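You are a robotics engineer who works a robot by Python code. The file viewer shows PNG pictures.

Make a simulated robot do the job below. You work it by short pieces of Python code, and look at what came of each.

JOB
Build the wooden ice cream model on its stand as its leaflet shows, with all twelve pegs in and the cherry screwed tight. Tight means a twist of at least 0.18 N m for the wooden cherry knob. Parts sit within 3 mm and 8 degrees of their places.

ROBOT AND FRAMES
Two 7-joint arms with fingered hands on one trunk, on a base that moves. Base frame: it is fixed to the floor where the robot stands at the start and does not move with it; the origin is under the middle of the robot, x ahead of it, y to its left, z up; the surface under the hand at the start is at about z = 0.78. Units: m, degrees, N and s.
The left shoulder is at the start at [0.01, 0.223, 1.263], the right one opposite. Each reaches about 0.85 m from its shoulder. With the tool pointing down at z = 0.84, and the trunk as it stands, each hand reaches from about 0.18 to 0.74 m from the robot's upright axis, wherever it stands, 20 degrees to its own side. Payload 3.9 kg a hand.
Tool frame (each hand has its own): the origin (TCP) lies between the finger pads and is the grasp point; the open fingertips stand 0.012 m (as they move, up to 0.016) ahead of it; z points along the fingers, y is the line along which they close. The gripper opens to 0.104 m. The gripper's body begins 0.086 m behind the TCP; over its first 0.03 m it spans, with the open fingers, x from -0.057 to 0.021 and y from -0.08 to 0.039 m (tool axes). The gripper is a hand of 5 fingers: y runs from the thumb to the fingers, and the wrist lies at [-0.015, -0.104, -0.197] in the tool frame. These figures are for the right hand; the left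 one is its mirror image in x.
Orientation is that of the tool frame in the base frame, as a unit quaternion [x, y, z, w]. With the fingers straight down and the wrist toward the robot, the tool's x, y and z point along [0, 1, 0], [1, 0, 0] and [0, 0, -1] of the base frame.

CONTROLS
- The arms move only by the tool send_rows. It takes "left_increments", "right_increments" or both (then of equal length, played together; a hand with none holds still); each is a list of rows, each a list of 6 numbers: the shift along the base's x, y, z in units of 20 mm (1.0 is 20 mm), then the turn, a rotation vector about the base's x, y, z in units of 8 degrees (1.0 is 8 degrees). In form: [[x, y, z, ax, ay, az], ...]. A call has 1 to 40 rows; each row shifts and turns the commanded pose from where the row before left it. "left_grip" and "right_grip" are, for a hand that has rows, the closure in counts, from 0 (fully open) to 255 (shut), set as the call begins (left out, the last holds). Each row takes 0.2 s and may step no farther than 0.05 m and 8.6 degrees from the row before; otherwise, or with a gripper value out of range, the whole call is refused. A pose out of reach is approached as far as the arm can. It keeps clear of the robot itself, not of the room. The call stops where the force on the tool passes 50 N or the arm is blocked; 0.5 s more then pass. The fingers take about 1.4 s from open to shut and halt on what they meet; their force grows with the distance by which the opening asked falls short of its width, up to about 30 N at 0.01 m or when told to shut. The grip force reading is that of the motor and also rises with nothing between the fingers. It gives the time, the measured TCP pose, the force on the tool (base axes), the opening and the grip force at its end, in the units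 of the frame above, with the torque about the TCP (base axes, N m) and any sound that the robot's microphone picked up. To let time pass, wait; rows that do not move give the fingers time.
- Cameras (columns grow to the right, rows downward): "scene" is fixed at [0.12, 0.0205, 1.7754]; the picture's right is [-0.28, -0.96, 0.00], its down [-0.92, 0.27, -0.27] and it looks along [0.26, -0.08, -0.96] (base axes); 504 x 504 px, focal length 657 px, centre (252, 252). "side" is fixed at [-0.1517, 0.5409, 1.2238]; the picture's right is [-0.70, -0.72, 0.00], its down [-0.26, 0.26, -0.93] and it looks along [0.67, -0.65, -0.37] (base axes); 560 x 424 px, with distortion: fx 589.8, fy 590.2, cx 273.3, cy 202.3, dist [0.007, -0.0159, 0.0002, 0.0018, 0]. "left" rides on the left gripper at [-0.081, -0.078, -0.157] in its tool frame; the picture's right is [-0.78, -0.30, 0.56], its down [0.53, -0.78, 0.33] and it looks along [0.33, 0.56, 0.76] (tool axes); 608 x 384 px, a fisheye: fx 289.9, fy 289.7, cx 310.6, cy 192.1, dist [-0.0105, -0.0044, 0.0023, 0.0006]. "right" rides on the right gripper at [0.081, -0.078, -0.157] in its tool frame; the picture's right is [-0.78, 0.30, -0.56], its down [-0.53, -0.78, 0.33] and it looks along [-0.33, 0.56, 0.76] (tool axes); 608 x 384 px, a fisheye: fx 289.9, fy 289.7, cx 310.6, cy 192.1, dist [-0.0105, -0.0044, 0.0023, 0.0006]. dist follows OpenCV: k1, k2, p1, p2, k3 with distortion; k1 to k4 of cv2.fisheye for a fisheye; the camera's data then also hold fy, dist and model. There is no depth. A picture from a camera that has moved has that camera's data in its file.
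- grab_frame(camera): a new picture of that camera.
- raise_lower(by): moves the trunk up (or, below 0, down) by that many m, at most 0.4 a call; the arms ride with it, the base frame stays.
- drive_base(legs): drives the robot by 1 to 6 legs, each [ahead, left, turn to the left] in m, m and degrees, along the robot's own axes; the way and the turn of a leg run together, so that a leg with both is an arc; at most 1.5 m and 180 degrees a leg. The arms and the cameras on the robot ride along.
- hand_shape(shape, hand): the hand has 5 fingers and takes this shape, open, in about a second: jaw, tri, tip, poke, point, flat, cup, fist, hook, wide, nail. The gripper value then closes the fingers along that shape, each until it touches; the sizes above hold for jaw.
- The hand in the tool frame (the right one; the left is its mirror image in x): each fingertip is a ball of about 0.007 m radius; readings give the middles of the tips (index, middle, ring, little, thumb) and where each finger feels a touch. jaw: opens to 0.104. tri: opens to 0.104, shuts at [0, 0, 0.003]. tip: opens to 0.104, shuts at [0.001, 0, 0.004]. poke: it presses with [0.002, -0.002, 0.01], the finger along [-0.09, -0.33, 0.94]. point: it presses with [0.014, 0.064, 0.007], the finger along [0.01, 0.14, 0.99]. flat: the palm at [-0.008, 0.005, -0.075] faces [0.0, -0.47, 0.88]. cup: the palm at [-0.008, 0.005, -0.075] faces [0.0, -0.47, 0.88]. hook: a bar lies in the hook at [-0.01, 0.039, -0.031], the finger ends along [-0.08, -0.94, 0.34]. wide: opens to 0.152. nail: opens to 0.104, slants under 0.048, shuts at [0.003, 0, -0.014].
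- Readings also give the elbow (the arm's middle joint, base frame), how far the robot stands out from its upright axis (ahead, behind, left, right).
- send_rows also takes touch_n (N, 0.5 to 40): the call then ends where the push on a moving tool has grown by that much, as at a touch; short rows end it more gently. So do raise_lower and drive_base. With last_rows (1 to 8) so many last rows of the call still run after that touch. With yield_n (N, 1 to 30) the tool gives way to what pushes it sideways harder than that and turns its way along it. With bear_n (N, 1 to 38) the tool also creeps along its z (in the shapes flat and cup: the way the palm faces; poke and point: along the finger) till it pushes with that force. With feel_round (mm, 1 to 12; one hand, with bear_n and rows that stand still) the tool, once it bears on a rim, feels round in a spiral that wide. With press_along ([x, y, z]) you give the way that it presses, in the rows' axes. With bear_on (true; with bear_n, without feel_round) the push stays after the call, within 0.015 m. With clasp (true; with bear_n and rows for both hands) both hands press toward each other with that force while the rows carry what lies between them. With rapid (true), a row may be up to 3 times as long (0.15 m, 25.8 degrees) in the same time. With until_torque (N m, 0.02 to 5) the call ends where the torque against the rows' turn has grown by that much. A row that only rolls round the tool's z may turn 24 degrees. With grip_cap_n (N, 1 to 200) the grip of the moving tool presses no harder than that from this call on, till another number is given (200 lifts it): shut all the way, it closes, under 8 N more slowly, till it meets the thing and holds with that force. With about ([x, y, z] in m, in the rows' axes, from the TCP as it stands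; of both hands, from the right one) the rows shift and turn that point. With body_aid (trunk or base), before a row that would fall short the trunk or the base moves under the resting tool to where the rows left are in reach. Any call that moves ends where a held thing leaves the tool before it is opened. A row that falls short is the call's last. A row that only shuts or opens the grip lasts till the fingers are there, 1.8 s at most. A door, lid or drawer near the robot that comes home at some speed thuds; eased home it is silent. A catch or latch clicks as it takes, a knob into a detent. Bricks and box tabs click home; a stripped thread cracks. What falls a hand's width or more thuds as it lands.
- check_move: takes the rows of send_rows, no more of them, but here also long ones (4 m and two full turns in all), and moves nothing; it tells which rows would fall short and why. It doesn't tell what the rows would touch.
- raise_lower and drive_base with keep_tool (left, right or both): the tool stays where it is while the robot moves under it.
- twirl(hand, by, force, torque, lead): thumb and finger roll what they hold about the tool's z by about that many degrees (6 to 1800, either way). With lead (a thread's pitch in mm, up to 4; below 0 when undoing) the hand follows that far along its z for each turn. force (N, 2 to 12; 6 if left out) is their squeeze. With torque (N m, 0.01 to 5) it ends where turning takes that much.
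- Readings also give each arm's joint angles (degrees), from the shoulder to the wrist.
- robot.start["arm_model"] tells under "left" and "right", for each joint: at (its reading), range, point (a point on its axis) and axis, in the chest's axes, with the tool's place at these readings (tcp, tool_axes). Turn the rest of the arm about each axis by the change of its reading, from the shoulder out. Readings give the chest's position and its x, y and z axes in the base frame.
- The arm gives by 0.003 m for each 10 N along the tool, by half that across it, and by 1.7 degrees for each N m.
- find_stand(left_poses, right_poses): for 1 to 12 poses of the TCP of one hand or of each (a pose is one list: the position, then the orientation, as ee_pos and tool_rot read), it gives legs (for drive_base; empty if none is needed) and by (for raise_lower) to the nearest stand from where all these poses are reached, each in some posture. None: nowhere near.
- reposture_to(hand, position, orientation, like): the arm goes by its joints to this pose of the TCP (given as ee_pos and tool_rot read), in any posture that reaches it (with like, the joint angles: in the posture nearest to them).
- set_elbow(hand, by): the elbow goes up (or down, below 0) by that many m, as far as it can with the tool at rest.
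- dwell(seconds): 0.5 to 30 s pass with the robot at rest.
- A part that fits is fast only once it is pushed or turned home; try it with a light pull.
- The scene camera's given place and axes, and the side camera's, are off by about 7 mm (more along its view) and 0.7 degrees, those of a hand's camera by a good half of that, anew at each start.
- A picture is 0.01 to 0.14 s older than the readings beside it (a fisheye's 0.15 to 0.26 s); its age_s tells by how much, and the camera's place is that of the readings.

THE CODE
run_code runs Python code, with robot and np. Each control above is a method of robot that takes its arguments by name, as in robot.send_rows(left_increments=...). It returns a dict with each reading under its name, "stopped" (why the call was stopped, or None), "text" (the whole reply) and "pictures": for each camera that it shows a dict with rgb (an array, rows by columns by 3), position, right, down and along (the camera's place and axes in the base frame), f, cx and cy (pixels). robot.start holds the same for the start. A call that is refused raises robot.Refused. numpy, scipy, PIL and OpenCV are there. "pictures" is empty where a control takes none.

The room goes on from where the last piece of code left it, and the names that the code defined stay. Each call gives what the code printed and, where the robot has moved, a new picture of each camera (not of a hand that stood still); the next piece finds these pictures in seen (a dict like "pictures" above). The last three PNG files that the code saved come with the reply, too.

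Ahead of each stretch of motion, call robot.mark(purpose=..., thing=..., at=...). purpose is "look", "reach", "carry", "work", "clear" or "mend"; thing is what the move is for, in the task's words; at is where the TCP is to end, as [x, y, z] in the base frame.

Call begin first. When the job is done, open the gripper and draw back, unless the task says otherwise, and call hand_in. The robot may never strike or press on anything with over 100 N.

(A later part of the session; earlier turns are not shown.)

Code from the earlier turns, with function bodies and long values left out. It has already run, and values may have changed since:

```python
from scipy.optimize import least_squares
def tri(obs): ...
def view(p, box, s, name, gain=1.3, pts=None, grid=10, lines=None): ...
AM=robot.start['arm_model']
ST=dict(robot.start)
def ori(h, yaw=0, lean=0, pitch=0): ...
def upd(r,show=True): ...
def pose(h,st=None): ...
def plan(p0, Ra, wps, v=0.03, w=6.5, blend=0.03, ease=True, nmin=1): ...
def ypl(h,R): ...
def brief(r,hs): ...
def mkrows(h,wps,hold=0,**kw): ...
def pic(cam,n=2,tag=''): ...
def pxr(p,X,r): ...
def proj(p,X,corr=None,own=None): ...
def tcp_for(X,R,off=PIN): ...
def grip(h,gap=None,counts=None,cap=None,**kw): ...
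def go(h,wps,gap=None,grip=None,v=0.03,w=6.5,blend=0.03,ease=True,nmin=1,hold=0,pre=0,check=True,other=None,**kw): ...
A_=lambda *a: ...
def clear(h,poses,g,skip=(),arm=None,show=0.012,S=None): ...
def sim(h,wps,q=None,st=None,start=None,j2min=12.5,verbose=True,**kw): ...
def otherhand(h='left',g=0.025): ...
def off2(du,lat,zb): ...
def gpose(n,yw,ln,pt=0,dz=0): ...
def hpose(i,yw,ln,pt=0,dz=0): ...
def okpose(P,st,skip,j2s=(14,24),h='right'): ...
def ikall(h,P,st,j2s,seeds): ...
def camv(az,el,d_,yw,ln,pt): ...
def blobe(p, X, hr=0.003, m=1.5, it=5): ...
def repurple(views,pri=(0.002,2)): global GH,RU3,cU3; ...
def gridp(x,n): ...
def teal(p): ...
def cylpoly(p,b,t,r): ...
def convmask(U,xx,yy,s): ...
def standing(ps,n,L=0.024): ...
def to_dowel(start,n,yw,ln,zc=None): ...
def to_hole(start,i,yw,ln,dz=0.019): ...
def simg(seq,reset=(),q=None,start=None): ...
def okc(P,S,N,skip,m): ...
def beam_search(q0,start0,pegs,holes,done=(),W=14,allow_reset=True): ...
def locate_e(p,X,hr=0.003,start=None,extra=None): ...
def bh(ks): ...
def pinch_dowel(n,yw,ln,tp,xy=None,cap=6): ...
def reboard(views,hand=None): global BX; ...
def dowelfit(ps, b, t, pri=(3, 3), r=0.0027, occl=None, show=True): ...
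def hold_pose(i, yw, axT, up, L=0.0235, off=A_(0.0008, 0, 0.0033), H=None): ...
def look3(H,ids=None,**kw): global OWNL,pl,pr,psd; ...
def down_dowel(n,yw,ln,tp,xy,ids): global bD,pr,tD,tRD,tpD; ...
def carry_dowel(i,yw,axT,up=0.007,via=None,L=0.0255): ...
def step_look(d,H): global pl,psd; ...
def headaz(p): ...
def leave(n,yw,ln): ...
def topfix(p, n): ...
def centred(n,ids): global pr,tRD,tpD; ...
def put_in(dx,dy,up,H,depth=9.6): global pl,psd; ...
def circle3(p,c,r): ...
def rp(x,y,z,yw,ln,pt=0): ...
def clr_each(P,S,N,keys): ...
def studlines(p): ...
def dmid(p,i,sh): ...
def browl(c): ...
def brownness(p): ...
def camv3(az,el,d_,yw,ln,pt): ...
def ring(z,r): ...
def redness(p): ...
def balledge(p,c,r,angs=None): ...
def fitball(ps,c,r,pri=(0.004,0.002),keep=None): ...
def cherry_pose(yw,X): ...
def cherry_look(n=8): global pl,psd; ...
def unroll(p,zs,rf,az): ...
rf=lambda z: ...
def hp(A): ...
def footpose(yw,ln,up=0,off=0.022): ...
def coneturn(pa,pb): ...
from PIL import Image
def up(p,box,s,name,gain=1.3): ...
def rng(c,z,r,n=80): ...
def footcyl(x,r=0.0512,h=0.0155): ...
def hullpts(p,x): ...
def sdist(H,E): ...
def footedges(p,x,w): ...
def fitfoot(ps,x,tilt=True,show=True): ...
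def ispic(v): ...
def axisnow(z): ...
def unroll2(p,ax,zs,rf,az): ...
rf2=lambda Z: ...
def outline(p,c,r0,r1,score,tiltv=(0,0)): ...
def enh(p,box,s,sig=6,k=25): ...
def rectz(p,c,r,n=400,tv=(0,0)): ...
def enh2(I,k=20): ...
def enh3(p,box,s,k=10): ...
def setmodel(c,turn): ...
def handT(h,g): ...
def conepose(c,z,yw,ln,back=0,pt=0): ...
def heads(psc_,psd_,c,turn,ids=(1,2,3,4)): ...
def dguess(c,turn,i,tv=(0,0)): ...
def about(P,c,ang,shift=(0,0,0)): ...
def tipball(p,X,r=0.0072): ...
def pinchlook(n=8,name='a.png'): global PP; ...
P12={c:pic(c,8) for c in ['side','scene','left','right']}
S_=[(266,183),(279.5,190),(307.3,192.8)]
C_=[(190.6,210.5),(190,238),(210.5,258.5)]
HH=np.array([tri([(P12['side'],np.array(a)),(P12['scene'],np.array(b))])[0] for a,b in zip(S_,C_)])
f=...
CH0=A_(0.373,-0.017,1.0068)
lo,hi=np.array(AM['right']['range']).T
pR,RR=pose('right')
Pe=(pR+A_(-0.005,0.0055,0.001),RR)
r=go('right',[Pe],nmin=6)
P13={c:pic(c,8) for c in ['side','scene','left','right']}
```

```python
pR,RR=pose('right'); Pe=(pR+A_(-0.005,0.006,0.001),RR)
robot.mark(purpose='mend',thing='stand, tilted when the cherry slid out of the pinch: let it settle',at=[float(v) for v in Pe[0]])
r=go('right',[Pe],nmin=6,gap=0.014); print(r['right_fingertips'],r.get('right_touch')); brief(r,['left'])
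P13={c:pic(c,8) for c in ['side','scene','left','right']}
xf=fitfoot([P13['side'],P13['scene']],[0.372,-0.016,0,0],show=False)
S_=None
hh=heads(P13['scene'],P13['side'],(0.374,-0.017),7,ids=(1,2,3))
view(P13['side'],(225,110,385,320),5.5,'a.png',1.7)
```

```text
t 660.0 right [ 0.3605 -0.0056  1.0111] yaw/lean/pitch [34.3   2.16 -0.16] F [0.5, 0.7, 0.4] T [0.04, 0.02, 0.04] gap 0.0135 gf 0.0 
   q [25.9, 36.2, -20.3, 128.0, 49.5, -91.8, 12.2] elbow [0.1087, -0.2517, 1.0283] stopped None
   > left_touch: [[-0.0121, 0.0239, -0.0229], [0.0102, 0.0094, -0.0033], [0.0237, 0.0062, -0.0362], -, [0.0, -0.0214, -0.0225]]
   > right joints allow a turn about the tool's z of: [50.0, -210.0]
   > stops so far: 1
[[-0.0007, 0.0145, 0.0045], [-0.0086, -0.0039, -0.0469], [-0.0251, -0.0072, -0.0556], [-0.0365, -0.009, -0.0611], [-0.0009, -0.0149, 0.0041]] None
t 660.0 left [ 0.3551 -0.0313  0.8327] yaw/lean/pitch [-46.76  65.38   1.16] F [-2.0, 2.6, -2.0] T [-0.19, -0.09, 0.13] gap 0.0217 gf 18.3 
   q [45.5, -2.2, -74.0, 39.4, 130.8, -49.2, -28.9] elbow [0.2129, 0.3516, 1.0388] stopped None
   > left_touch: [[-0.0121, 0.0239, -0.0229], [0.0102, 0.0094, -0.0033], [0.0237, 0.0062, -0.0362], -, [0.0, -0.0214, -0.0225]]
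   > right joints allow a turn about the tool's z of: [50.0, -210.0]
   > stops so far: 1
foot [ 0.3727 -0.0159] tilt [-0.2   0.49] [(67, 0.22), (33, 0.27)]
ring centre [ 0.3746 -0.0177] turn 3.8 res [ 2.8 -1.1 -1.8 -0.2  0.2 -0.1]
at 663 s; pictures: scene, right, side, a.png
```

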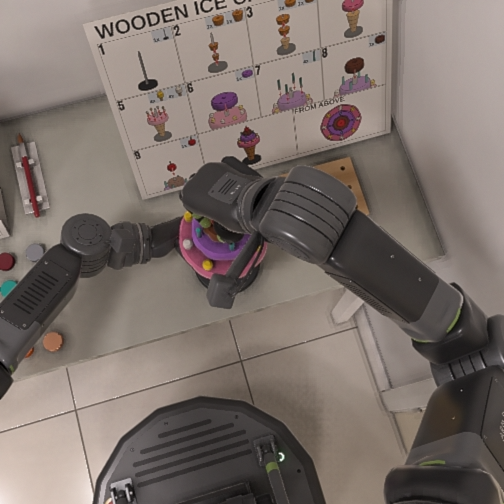

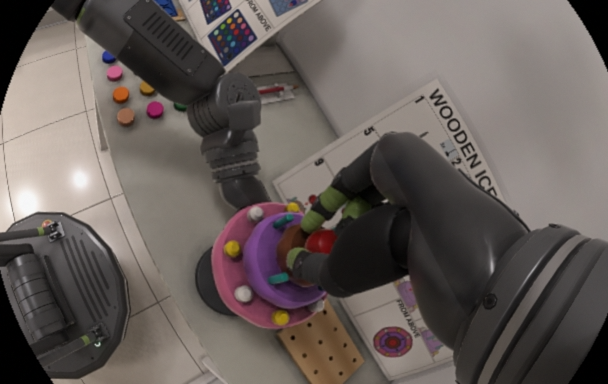

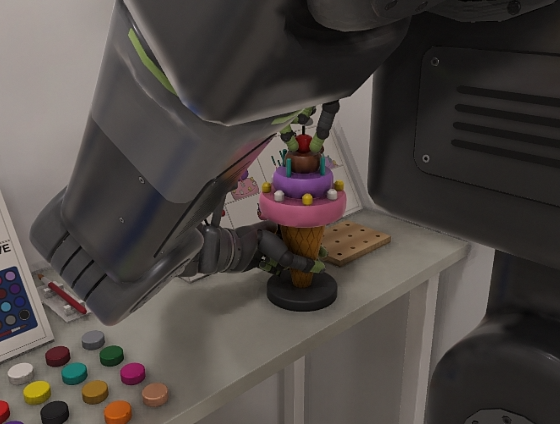

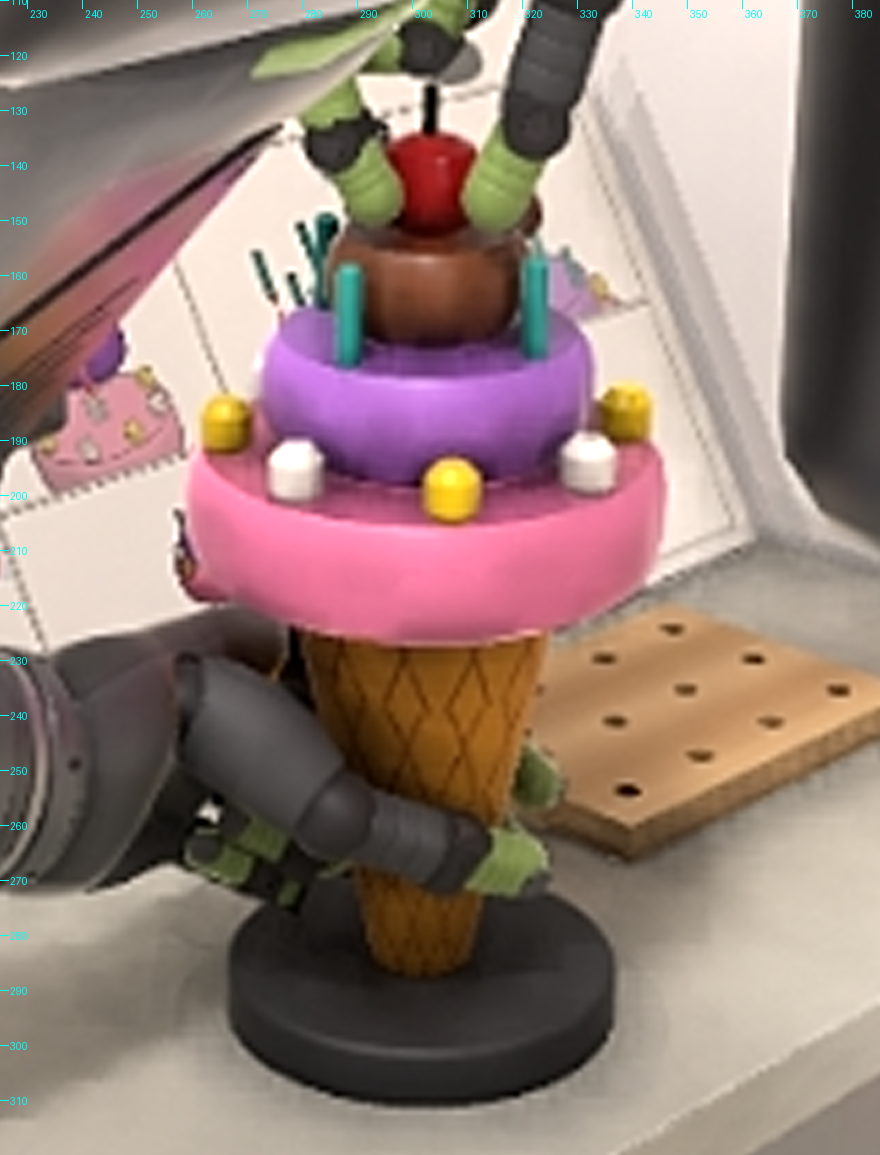

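```python
CH=A_(0.3742,-0.0172,1.0070); setmodel(CH,6); otherhand('left',0.03)
def spose(yw,ln,back=0,up=0,c=None,pt=0):
    R=ori('right',yw,ln,pt); a=A_(-np.sin(np.radians(yw)),np.cos(np.radians(yw)),0); return tcp_for((CH if c is None else c)-a*back+A_(0,0,up),R,A_(0,0,0.003)),R
wr=[spose(31,20,0.0,0.004),spose(27,45,0,0.002),spose(26,68,0,0.0005)]
pR,RR=pose('right'); q,o=sim('right',wr,v=0.004,w=4,blend=0.004); clear('right',plan(pR,RR,wr,v=0.004,w=4,blend=0.004),0.044,arm=o,show=0.015)
print([round(x[2],3) for x in o])
for yw in (26,15,5,-5): clear('right',[spose(yw,68)],0.022,skip=('cherry',),show=0.012)
print(robot.check_move(right_increments=mkrows('right',wr,w=6,blend=0.004))['text'])
```

```text
sim end q [ 15.  26.   4.  92.  96. -87.   8.] elbow [ 0.074 -0.21   0.986] | min elbow edge y -0.328 at x 0.11 min wrist y -0.235 limit margin [ 81  49 128  17  68  24 160]
   clear: [('stem', 3.8, 'curled', 1), ('brown', 4.3, 'ttip', 18), ('cherry', 7.3, 'itip', 2), ('d2', 7.7, 'ttip', 0), ('d0', 9.3, 'itip', 18), ('d1', 12.5, 'itip', 0)]
[np.float64(-0.328), np.float64(-0.328), np.float64(-0.328), np.float64(-0.328), np.float64(-0.327), np.float64(-0.325), np.float64(-0.323), np.float64(-0.321), np.float64(-0.319), np.float64(-0.316), np.float64(-0.312), np.float64(-0.309), np.float64(-0.305), np.float64(-0.301), np.float64(-0.297), np.float64(-0.292), np.float64(-0.287), np.float64(-0.284), np.float64(-0.282)]
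   clear: [('brown', 3.5, 'ttip', 0), ('d2', 11.3, 'ttip', 0), ('d0', 11.9, 'itip', 0)]
   clear: [('brown', 3.5, 'ttip', 0), ('d2', 10.1, 'ttip', 0), ('d0', 10.6, 'itip', 0), ('d3', 11.7, 'curled', 0)]
   clear: [('brown', 3.5, 'ttip', 0), ('d3', 7.3, 'curled', 0), ('d2', 9.8, 'ttip', 0), ('d0', 10.1, 'itip', 0)]
   clear: [('brown', 3.5, 'ttip', 0), ('d3', 4.5, 'curled', 0), ('d2', 10.3, 'ttip', 0), ('d0', 10.5, 'itip', 0)]
every row is in reach
right fingertips at the last pose, as now bent (base frame): [[0.386, -0.009, 1.009], [0.393, -0.062, 1.02], [0.396, -0.075, 1.008], [0.398, -0.086, 1.0], [0.361, -0.022, 1.009]]
at 663 s; pictures: scene, side
```

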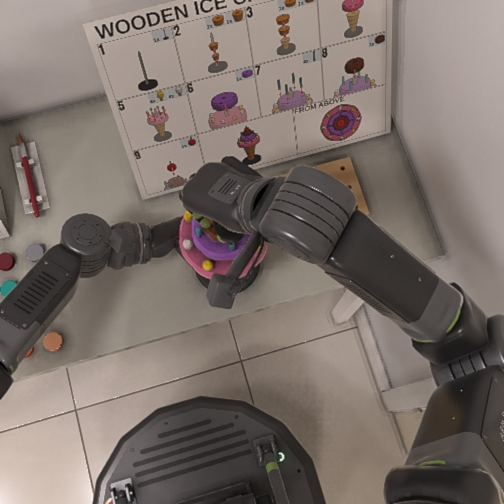

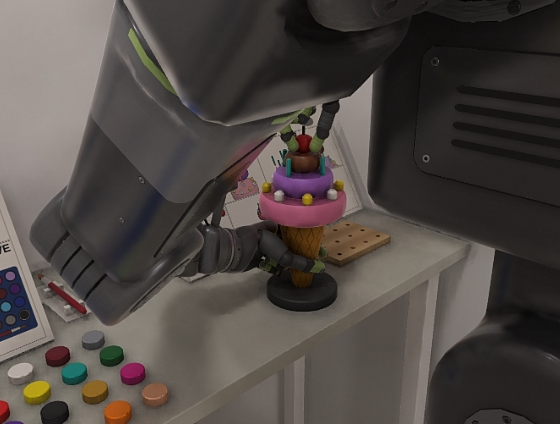

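```python
wr=[spose(31,18,-0.002,0.008),spose(26,45,0,0.005),spose(24,67,0.0,0.001)]
clear('right',plan(pR,RR,wr,v=0.004,w=4,blend=0.004),0.044,show=0.008)
robot.mark(purpose='reach',thing='cherry, from the side',at=[float(v) for v in wr[-1][0]])
r=go('right',wr,gap=0.044,w=5.5,blend=0.004,pre=1,hold=1)
robot.mark(purpose='work',thing='stand: hold it down',at=[float(v) for v in pose('left')[0]+A_(0,0,-0.006)])
r=upd(robot.send_rows(left_increments=[[0.]*6]*7,bear_n=14,press_along=[0,0,-1],bear_on=True),False); brief(r,['left'])
P14={c:pic(c,8) for c in ['side','scene','left','right']}
xf=fitfoot([P14['side'],P14['scene']],[0.372,-0.016,0,0],show=False)
view(P14['side'],(225,90,405,320),5,'b.png',1.7); view(P14['scene'],(165,170,325,320),6,'c.png',1.5); view(P14['right'],(160,120,420,384),4,'a.png',1.7)
```

```text
clear: [('stem', 4.7, 'curled', 0), ('brown', 4.8, 'ttip', 18), ('cherry', 7.6, 'itip', 2)]
t 666.7 right [ 0.3754 -0.0168  1.0095] yaw/lean/pitch [23.6  66.98  0.04] F [-0.7, 0.4, 0.1] T [0.02, 0.0, 0.0] gap 0.0422 gf 0.1 
   q [13.6, 25.6, 5.7, 96.1, 93.4, -85.2, 9.9] elbow [0.0668, -0.2068, 0.9842] stopped None
   > left_touch: [[-0.0117, 0.0243, -0.0249], [0.0094, 0.0097, -0.0037], [0.0239, 0.0054, -0.036], -, [-0.0003, -0.0208, -0.0218]]
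   > right joints allow a turn about the tool's z of: [170.0, -90.0]
   > stops so far: 1
t 668.3 left [ 0.356  -0.0349  0.8214] yaw/lean/pitch [-46.65  64.68   0.67] F [-5.5, 4.9, 12.2] T [0.46, -0.69, 0.21] gap 0.0189 gf 17.3 
   q [45.2, -5.6, -72.3, 32.6, 131.0, -51.2, -33.1] elbow [0.2123, 0.3299, 1.0385] stopped None
   > left_mean force: [-4.34, 3.83, 5.97]
   > left_still pressing with: 14
   > left_touch: [[-0.0095, 0.0223, -0.0244], [0.0106, 0.0081, -0.0062], -, [0.0485, 0.0094, -0.0428], [-0.0006, -0.0188, -0.0233]]
   > right_mean force: [-0.05, 0.1, 0.12]
   > left joints allow a turn about the tool's z of: [0.0, -90.0]
   > stops so far: 1
foot [ 0.3753 -0.0185] tilt [-0.14  0.21] [(64, 0.25), (42, 0.03)]
at 668 s; pictures: scene, right, left, side, b.png, c.png, a.png
```

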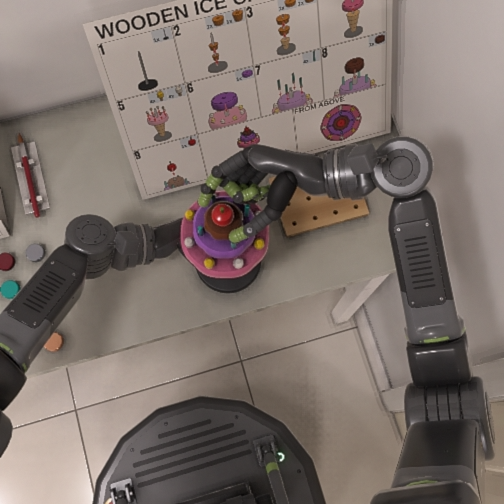

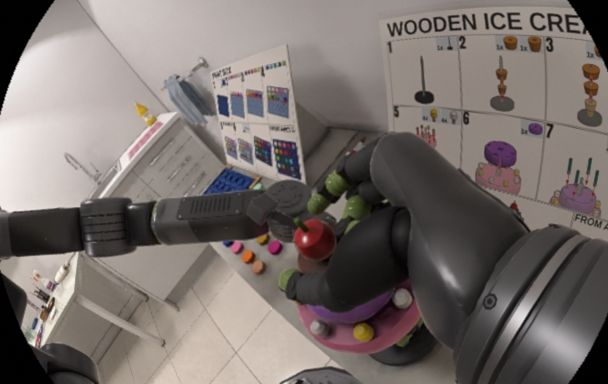

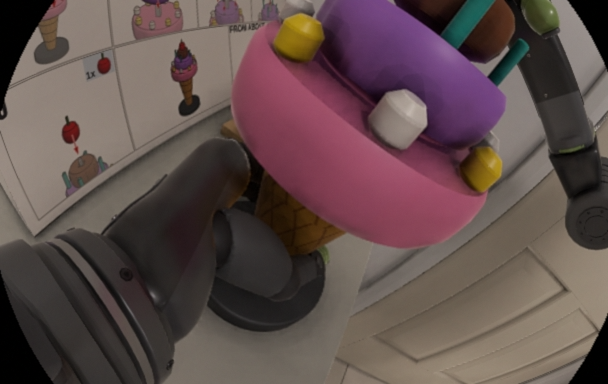

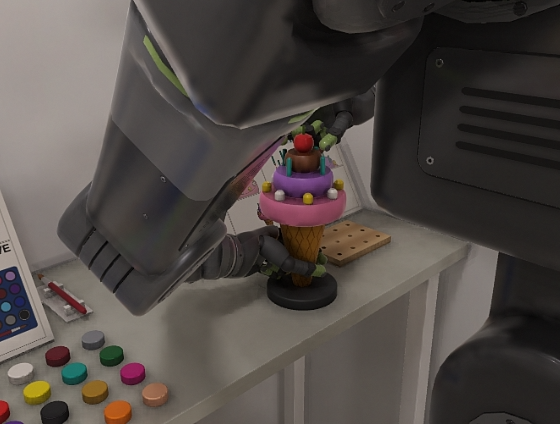

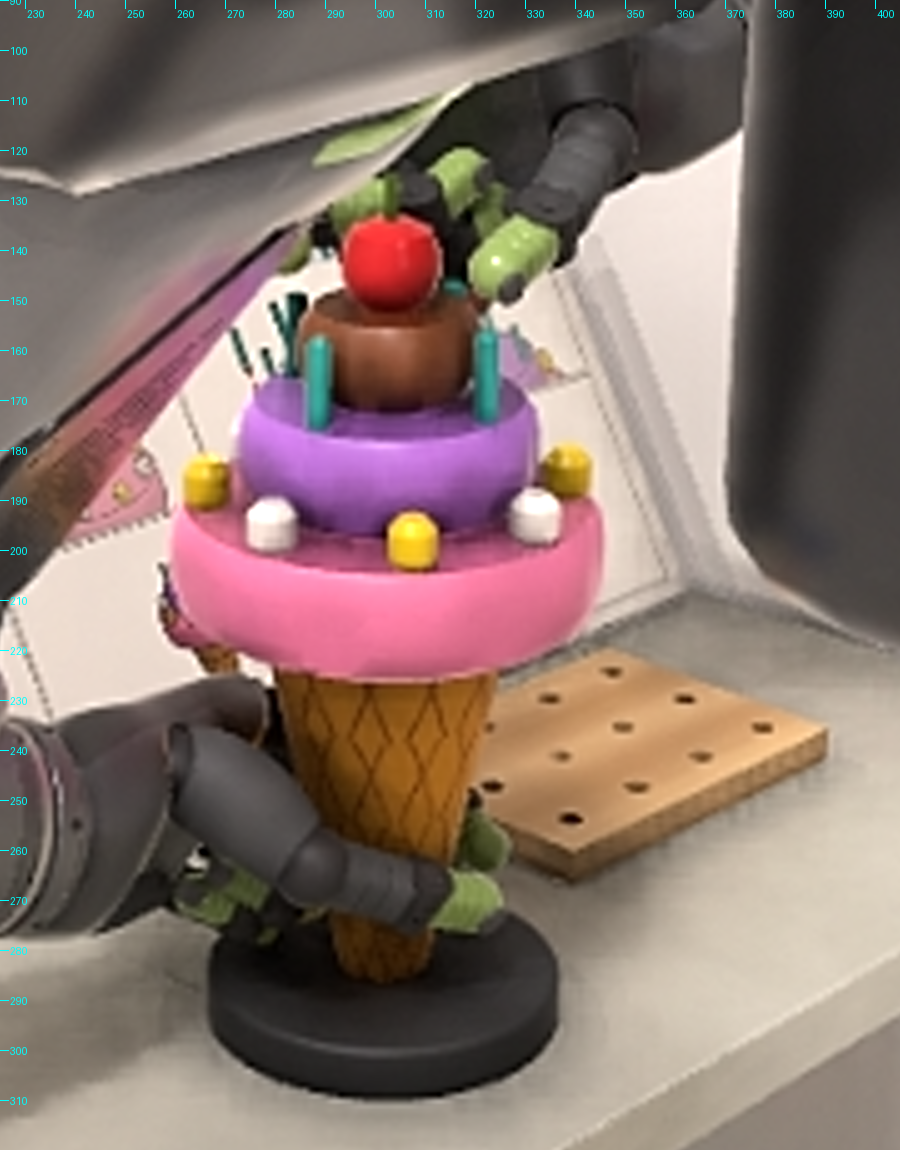

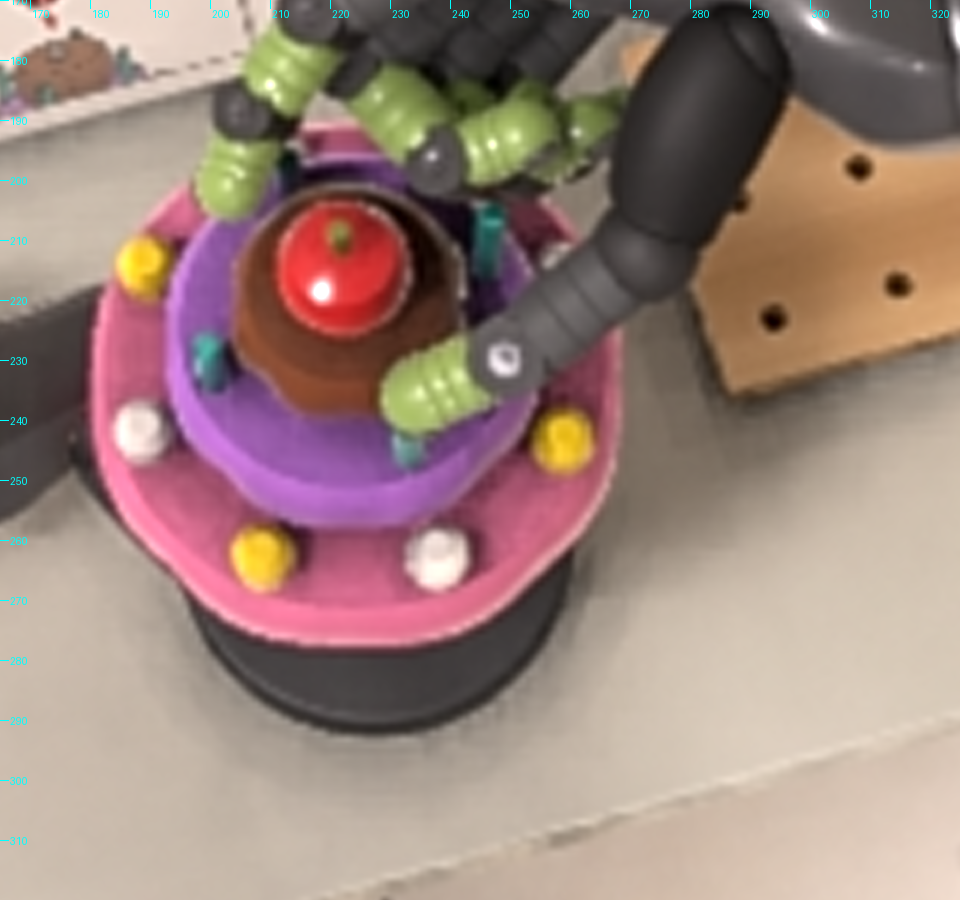

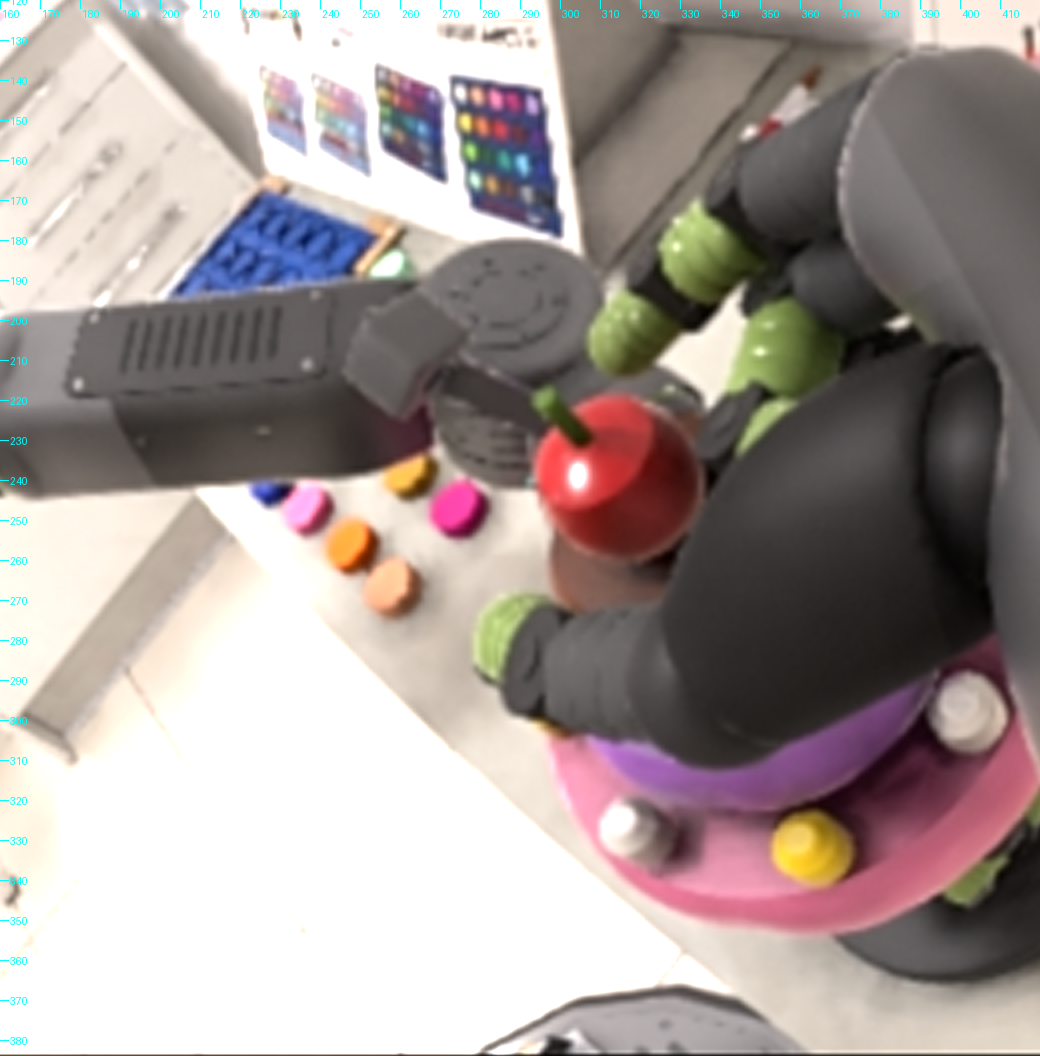

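```python
def sidelook(n=10,name='a.png'):
    global PP,CH
    PP={c:pic(c,n) for c in ['side','scene','right']}
    pR,RR=pose('right'); T=np.array(ST['right_fingertips'])[[0,4]]; W=T@RR.T+pR
    c1,r1,_=fitball([PP['side'],PP['scene']],CH,0.013); c2,r2,_=fitball([PP['right']],c1,0.0130,pri=(0.003,0.0002))
    yw=np.radians(ypl('right',RR)[0]); B=np.array([[-np.sin(yw),np.cos(yw),0],[np.cos(yw),np.sin(yw),0],[0,0,1]]); m=pR+RR@A_(0,0,0.0035)
    print('cherry from pinch (ahead, to index, up): fixed cams',np.round(B@(c1-m)*1e3,1),'hand cam',np.round(B@(c2-m)*1e3,1))
    ims=[]
    for k in ('scene','right'):
        p=PP[k]; c=proj(p,c1)[0]; rr=pxr(p,c1,0.04); ims.append(view(p,(c[0]-rr,c[1]-rr,c[0]+rr,c[1]+rr),350/rr,None,1.6,grid=10,lines=[circle3(p,w,0.0072) for w in W]+[proj(p,W)]+[circle3(p,c2 if k=='right' else c1,0.013)],pts=[proj(p,c2 if k=='right' else c1)[0]]))
    im=Image.new('RGB',(1400,700)); im.paste(ims[0],(0,0)); im.paste(ims[1],(700,0)); im.save(name); return c1,c2,B
CH=A_(0.3767,-0.0198,1.007); c1,c2,B=sidelook()
```

```text
ball [ 0.3765 -0.019   1.0066] r 12.78 [40, 27]
ball [ 0.3764 -0.0198  1.0089] r 13.01 [35]
cherry from pinch (ahead, to index, up): fixed cams [-6.2  2.2 -3.1] hand cam [-6.9  1.7 -0.8]
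at 668 s; pictures: a.png
```

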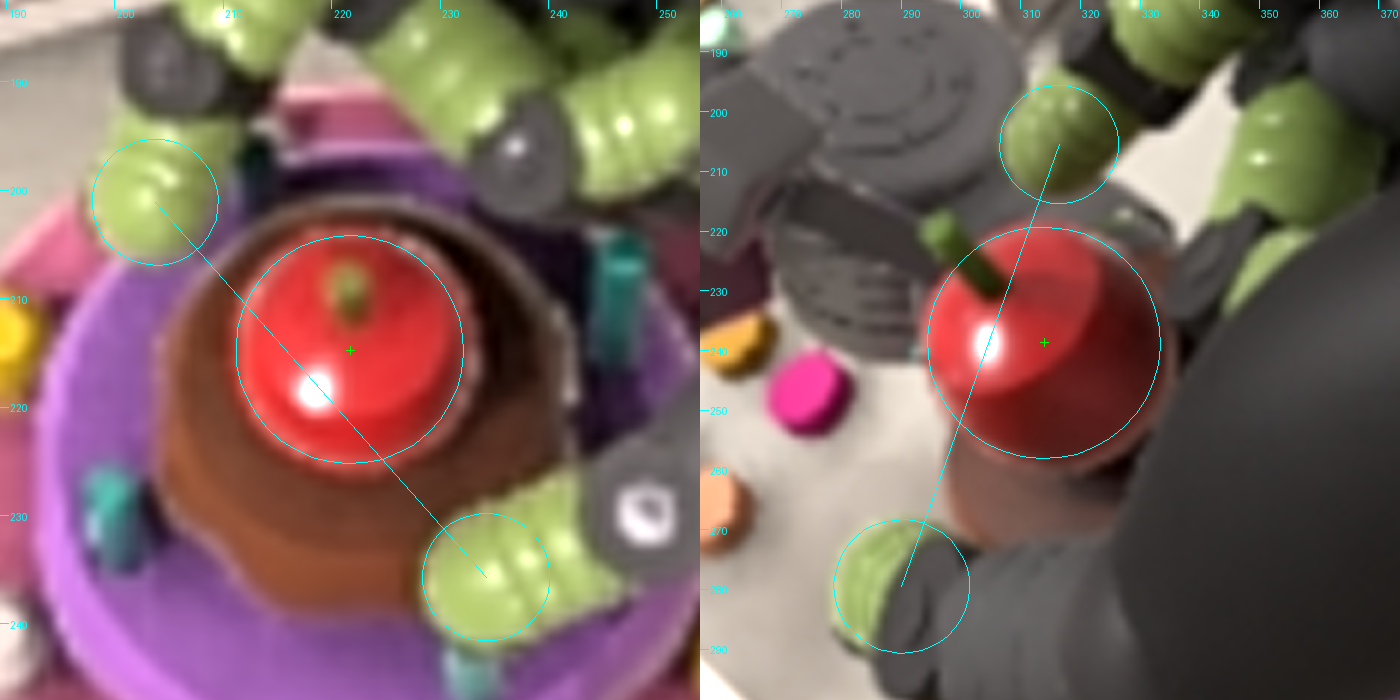

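```python
d=B.T@A_(-0.0058,0.0014,-0.0018); pR,RR=pose('right')
robot.mark(purpose='reach',thing='cherry, from the side',at=[float(v) for v in pR+d])
r=go('right',[(pR+d,RR)],gap=0.032,nmin=3,hold=1); print(r['right_fingertips'])
c1,c2,B=sidelook()
```

```text
t 670.2 right [ 0.3792 -0.023   1.0078] yaw/lean/pitch [23.7  66.88 -0.1 ] F [-0.2, -0.5, 0.2] T [-0.01, 0.0, -0.03] gap 0.0316 gf 0.1 
   q [14.7, 25.9, 5.6, 93.7, 93.7, -85.7, 8.6] elbow [0.0699, -0.209, 0.9831] stopped None
   > left_still pressing with: 14
   > left_touch: [[-0.0109, 0.0216, -0.0259], [0.0106, 0.0071, -0.0063], -, [0.0475, 0.0104, -0.0432], [0.0, -0.0178, -0.023]]
   > right joints allow a turn about the tool's z of: [170.0, -80.0]
   > stops so far: 1
[[0.0005, 0.0229, 0.0039], [-0.0093, -0.0042, -0.0468], [-0.0251, -0.0072, -0.0556], [-0.0356, -0.0081, -0.0618], [-0.0002, -0.0232, 0.0034]]
ball [ 0.3763 -0.019   1.0066] r 12.84 [40, 33]
ball [ 0.3782 -0.0209  1.0062] r 12.97 [34]
cherry from pinch (ahead, to index, up): fixed cams [ 1.6 -1.   0.2] hand cam [-0.9 -0.1 -0.2]
at 670 s; pictures: scene, right, side, a.png
```

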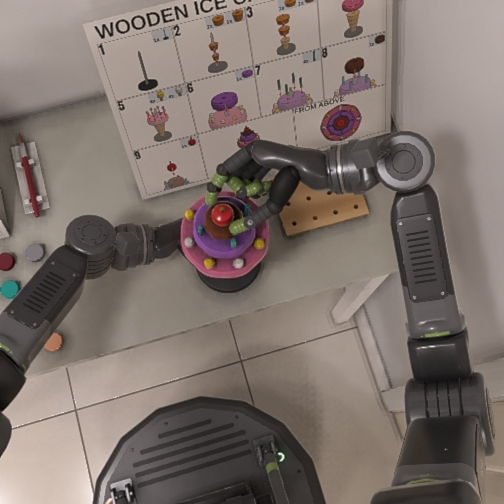

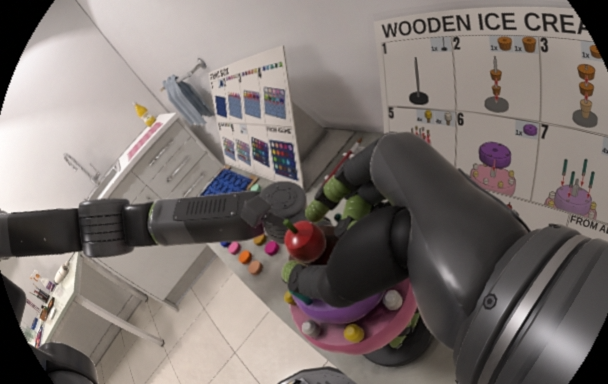

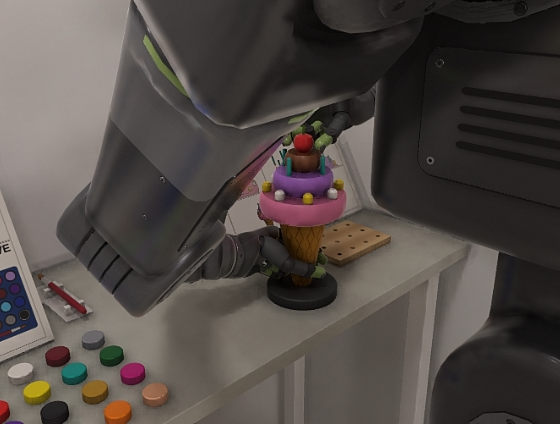

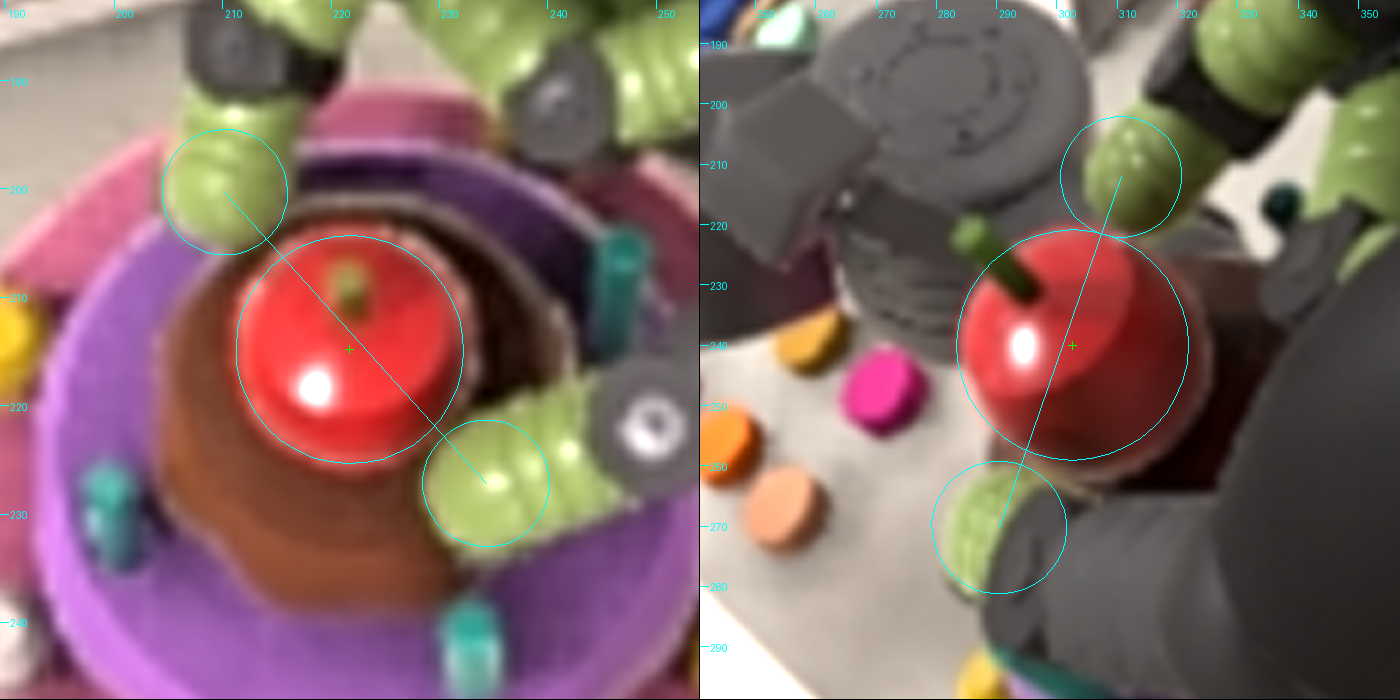

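```python
d=B.T@A_(0.0013,-0.0004,0.0)
robot.mark(purpose='reach',thing='cherry, from the side',at=[float(v) for v in pose('right')[0]+d])
r=upd(robot.send_rows(right_increments=[[d[0]/0.02,d[1]/0.02,0,0,0,0]]),False)
r=grip('right',gap=0.016,cap=13)
c1,c2,B=sidelook()
```

```text
t 671.9 right [ 0.3787 -0.0228  1.0081] yaw/lean/pitch [23.66 66.8  -0.15] F [-1.2, -0.6, 0.5] T [-0.03, 0.02, -0.04] gap 0.0235 gf 13.0 
   q [14.5, 25.8, 5.5, 94.1, 93.5, -85.5, 8.9] elbow [0.0708, -0.2073, 0.9875] stopped None
   > left_mean force: [-5.89, 3.64, 13.38]
   > left_still pressing with: 14
   > left_touch: [[-0.0113, 0.0217, -0.0252], [0.0103, 0.0083, -0.0073], -, [0.0476, 0.0095, -0.043], [-0.0005, -0.018, -0.0232]]
   > right_mean force: [-0.84, -0.08, 0.1]
   > right_touch: [[0.001, 0.012, 0.0033], -, -, -, [0.0011, -0.0147, 0.0011]]
   > right joints allow a turn about the tool's z of: [170.0, -90.0]
   > stops so far: 1
   tips [[-0.0001, 0.0152, 0.0029], [-0.009, -0.0051, -0.0531], [-0.025, -0.0075, -0.0615], [-0.0359, -0.0066, -0.0672], [-0.0003, -0.0193, 0.0032]]
ball [ 0.3772 -0.0191  1.0065] r 12.58 [40, 27]
ball [ 0.3768 -0.0217  1.0092] r 13.03 [34]
cherry from pinch (ahead, to index, up): fixed cams [ 0.8  0.1 -0.2] hand cam [-1.4 -1.3  2.5]
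at 672 s; pictures: scene, right, side, a.png
```

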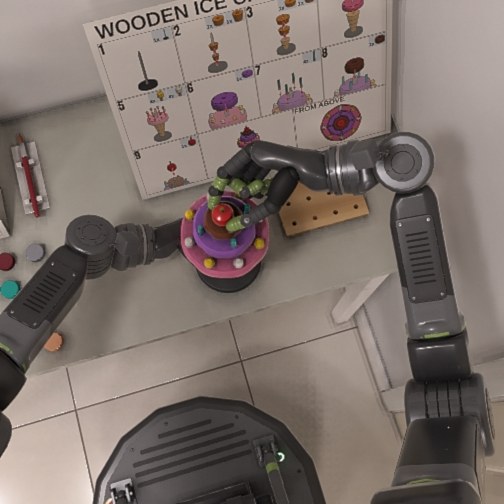

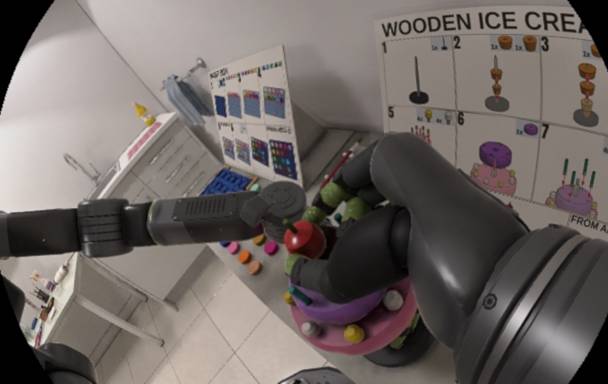

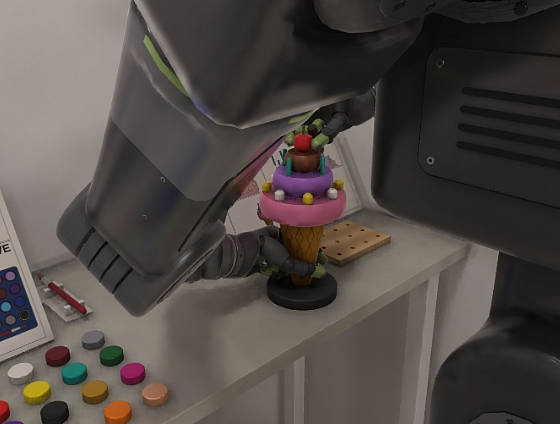

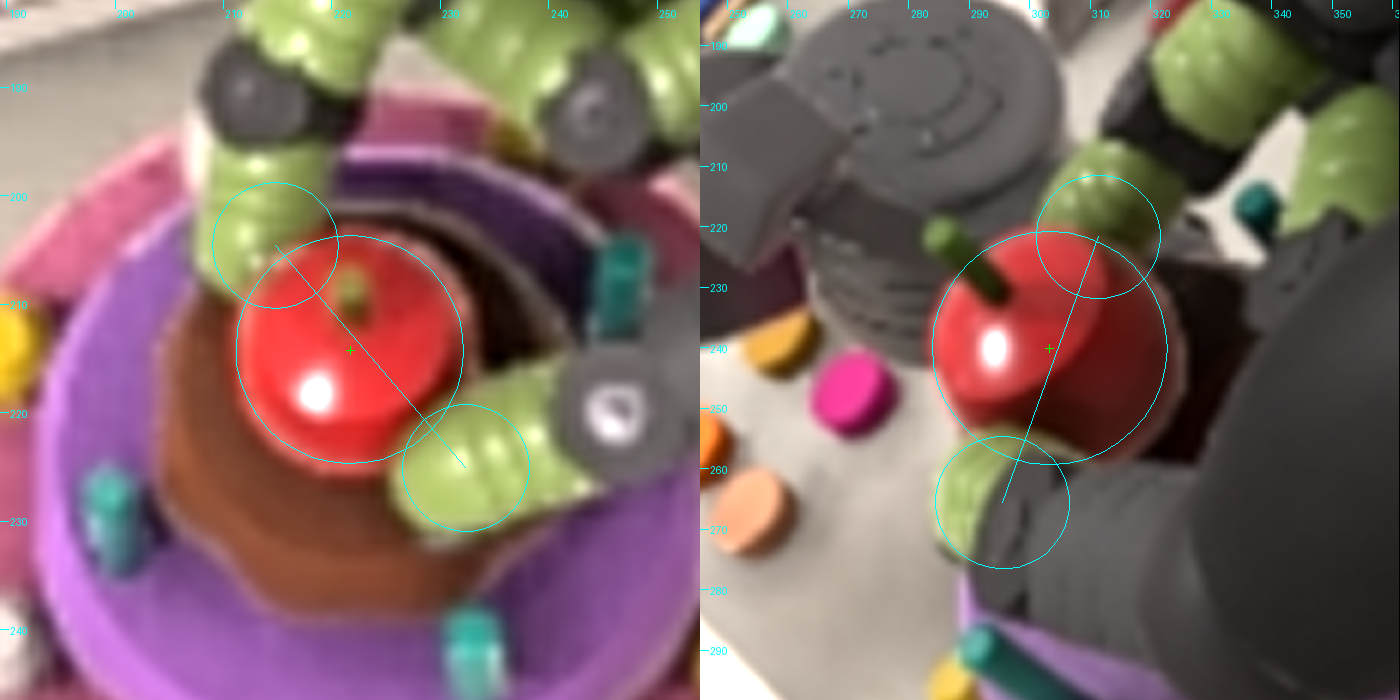

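```python
def twist(deg,n,tq=0.22,off=(0,-0.0015,0.003),shift=(0,0,0),hold=0):
    pR,RR=pose('right'); ab=RR@A_(*off); kw=dict(until_torque=tq) if tq else {}
    r=upd(robot.send_rows(right_increments=[[shift[0]/n/0.02,shift[1]/n/0.02,shift[2]/n/0.02,0,0,-deg/n/8]]*n+[[0.]*6]*hold,about=[float(v) for v in ab],**kw),False)
    rep(r); return r
def rep(r,off=(0,-0.0015,0.003)):
    pR,RR=pose('right'); ab=RR@A_(*off); F=np.array(r['right_ft_force']); T=np.array(r['right_ft_torque'])-np.cross(ab,F); yw=np.radians(ypl('right',RR)[0]); B=np.array([[-np.sin(yw),np.cos(yw),0],[np.cos(yw),np.sin(yw),0],[0,0,1]])
    print('t',r['t'],pR,np.round(ypl('right',RR),1),'F(ahead,idx,up)',np.round(B@F,1),'mean',r.get('right_mean force'),'T',np.round(T,3),'gf',r['right_grasp_force'],'gap',r['right_finger_gap'],'| L',r['left_ft_force'],r['left_ft_torque'],r['stopped']); print('   tips',np.array(r['right_fingertips'])[[0,4]].tolist(),'touch',r.get('right_touch'),[l for l in r['text'].split('\n') if 'sound' in l or 'heard' in l or 'micro' in l])
robot.mark(purpose='work',thing='cherry: screw it tight',at=[float(v) for v in pose('right')[0]])
r=twist(8,4)
c1,c2,B=sidelook(4)
```

```text
t 673.3 [ 0.3771 -0.0223  1.0085] [16.  66.9 -0.3] F(ahead,idx,up) [ 0.  -1.6  0.1] mean None T [0.02  0.038 0.096] gf 12.8 gap 0.0233 | L [-5.6, 4.2, 14.8] [0.63, -0.78, 0.34] None
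   tips [[0.0016, 0.0173, 0.0034], [-0.001, -0.0174, 0.002]] touch [[0.001, 0.0128, 0.0032], None, None, None, [-0.0006, -0.0132, 0.0025]] []
ball [ 0.3773 -0.0191  1.0065] r 12.53 [40, 28]
ball [ 0.3773 -0.0201  1.0069] r 12.93 [31]
cherry from pinch (ahead, to index, up): fixed cams [-0.3  1.1 -0.6] hand cam [-1.2  0.8 -0.2]
at 673 s; pictures: scene, right, side, a.png
```

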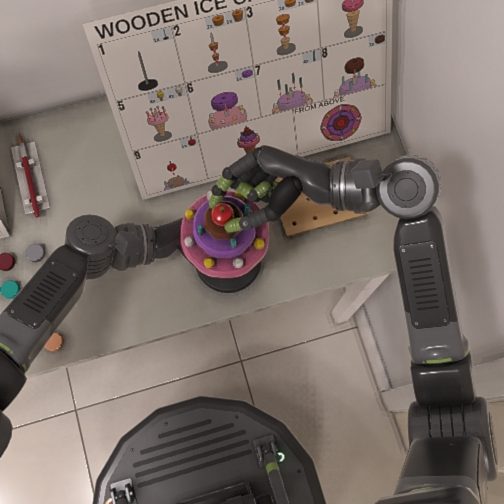

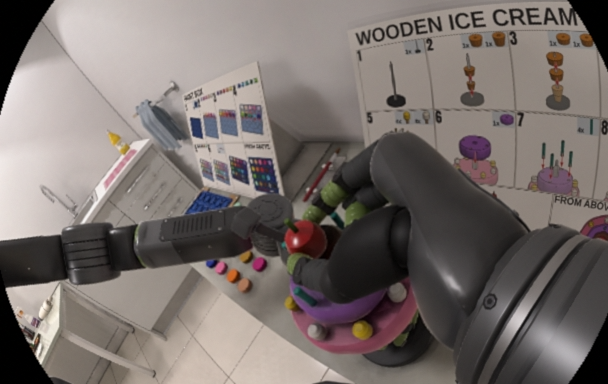

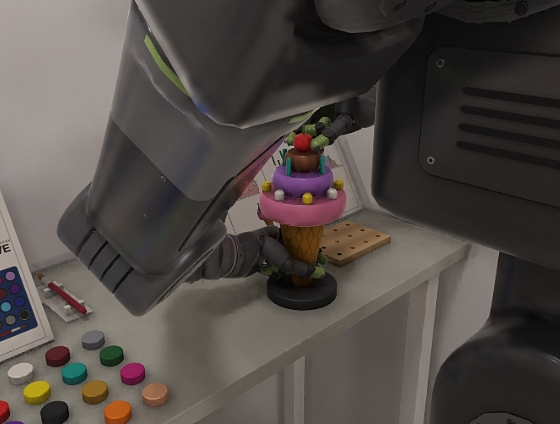

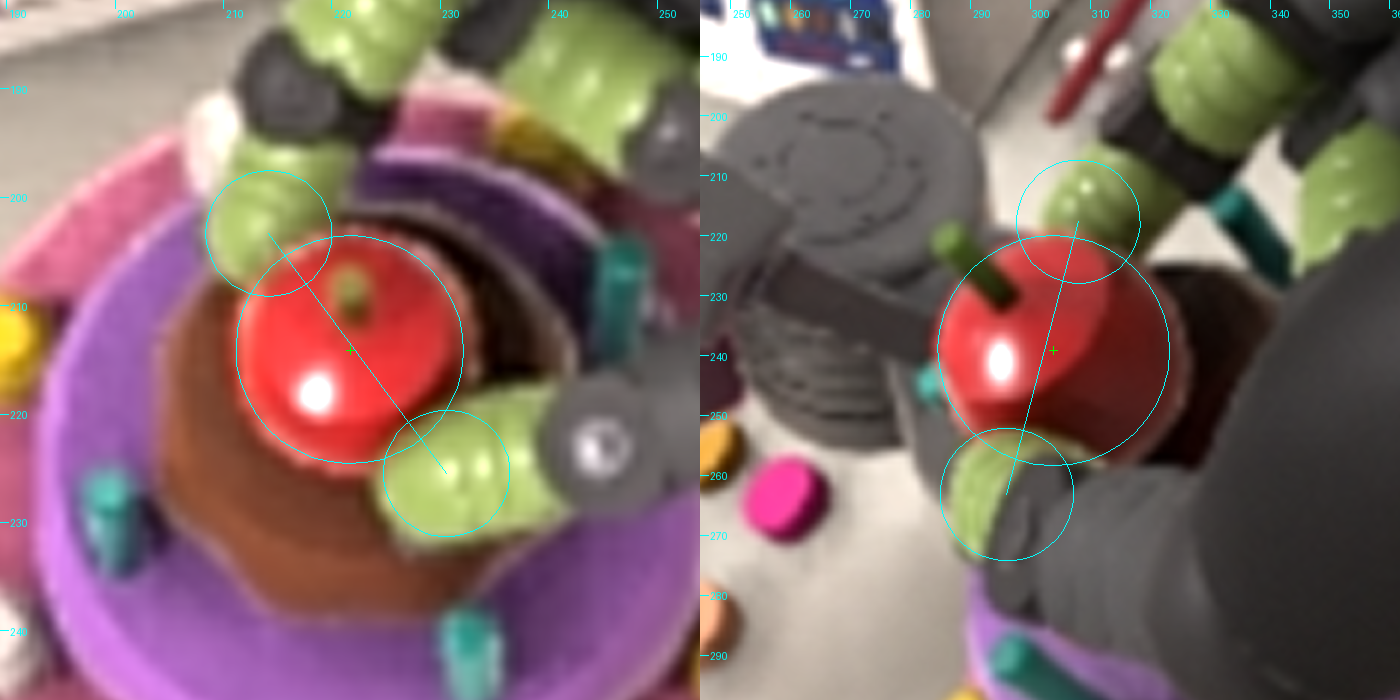

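```python
r=twist(7,4,tq=0.16,off=(0,-0.0005,0.003),shift=B.T@A_(0,0.0004,0))
c1,c2,B=sidelook(4)
```

```text
t 674.6 [ 0.3771 -0.0228  1.0086] [ 9.  67.  -0.2] F(ahead,idx,up) [-1.3 -1.6 -0.7] mean None T [-0.026 -0.05   0.184] gf 12.9 gap 0.0235 | L [-4.9, 3.3, 13.3] [0.55, -0.69, 0.18] None
   tips [[0.0016, 0.0173, 0.0034], [-0.001, -0.0174, 0.002]] touch [[0.0011, 0.0131, 0.0028], None, None, None, [-0.0003, -0.0134, 0.003]] []
ball [ 0.378  -0.0191  1.0066] r 12.58 [40, 30]
ball [ 0.3765 -0.0213  1.0085] r 13.09 [30]
cherry from pinch (ahead, to index, up): fixed cams [ 0.3  1.5 -0.7] hand cam [-1.6 -0.3  1.3]
at 675 s; pictures: scene, right, side, a.png
```

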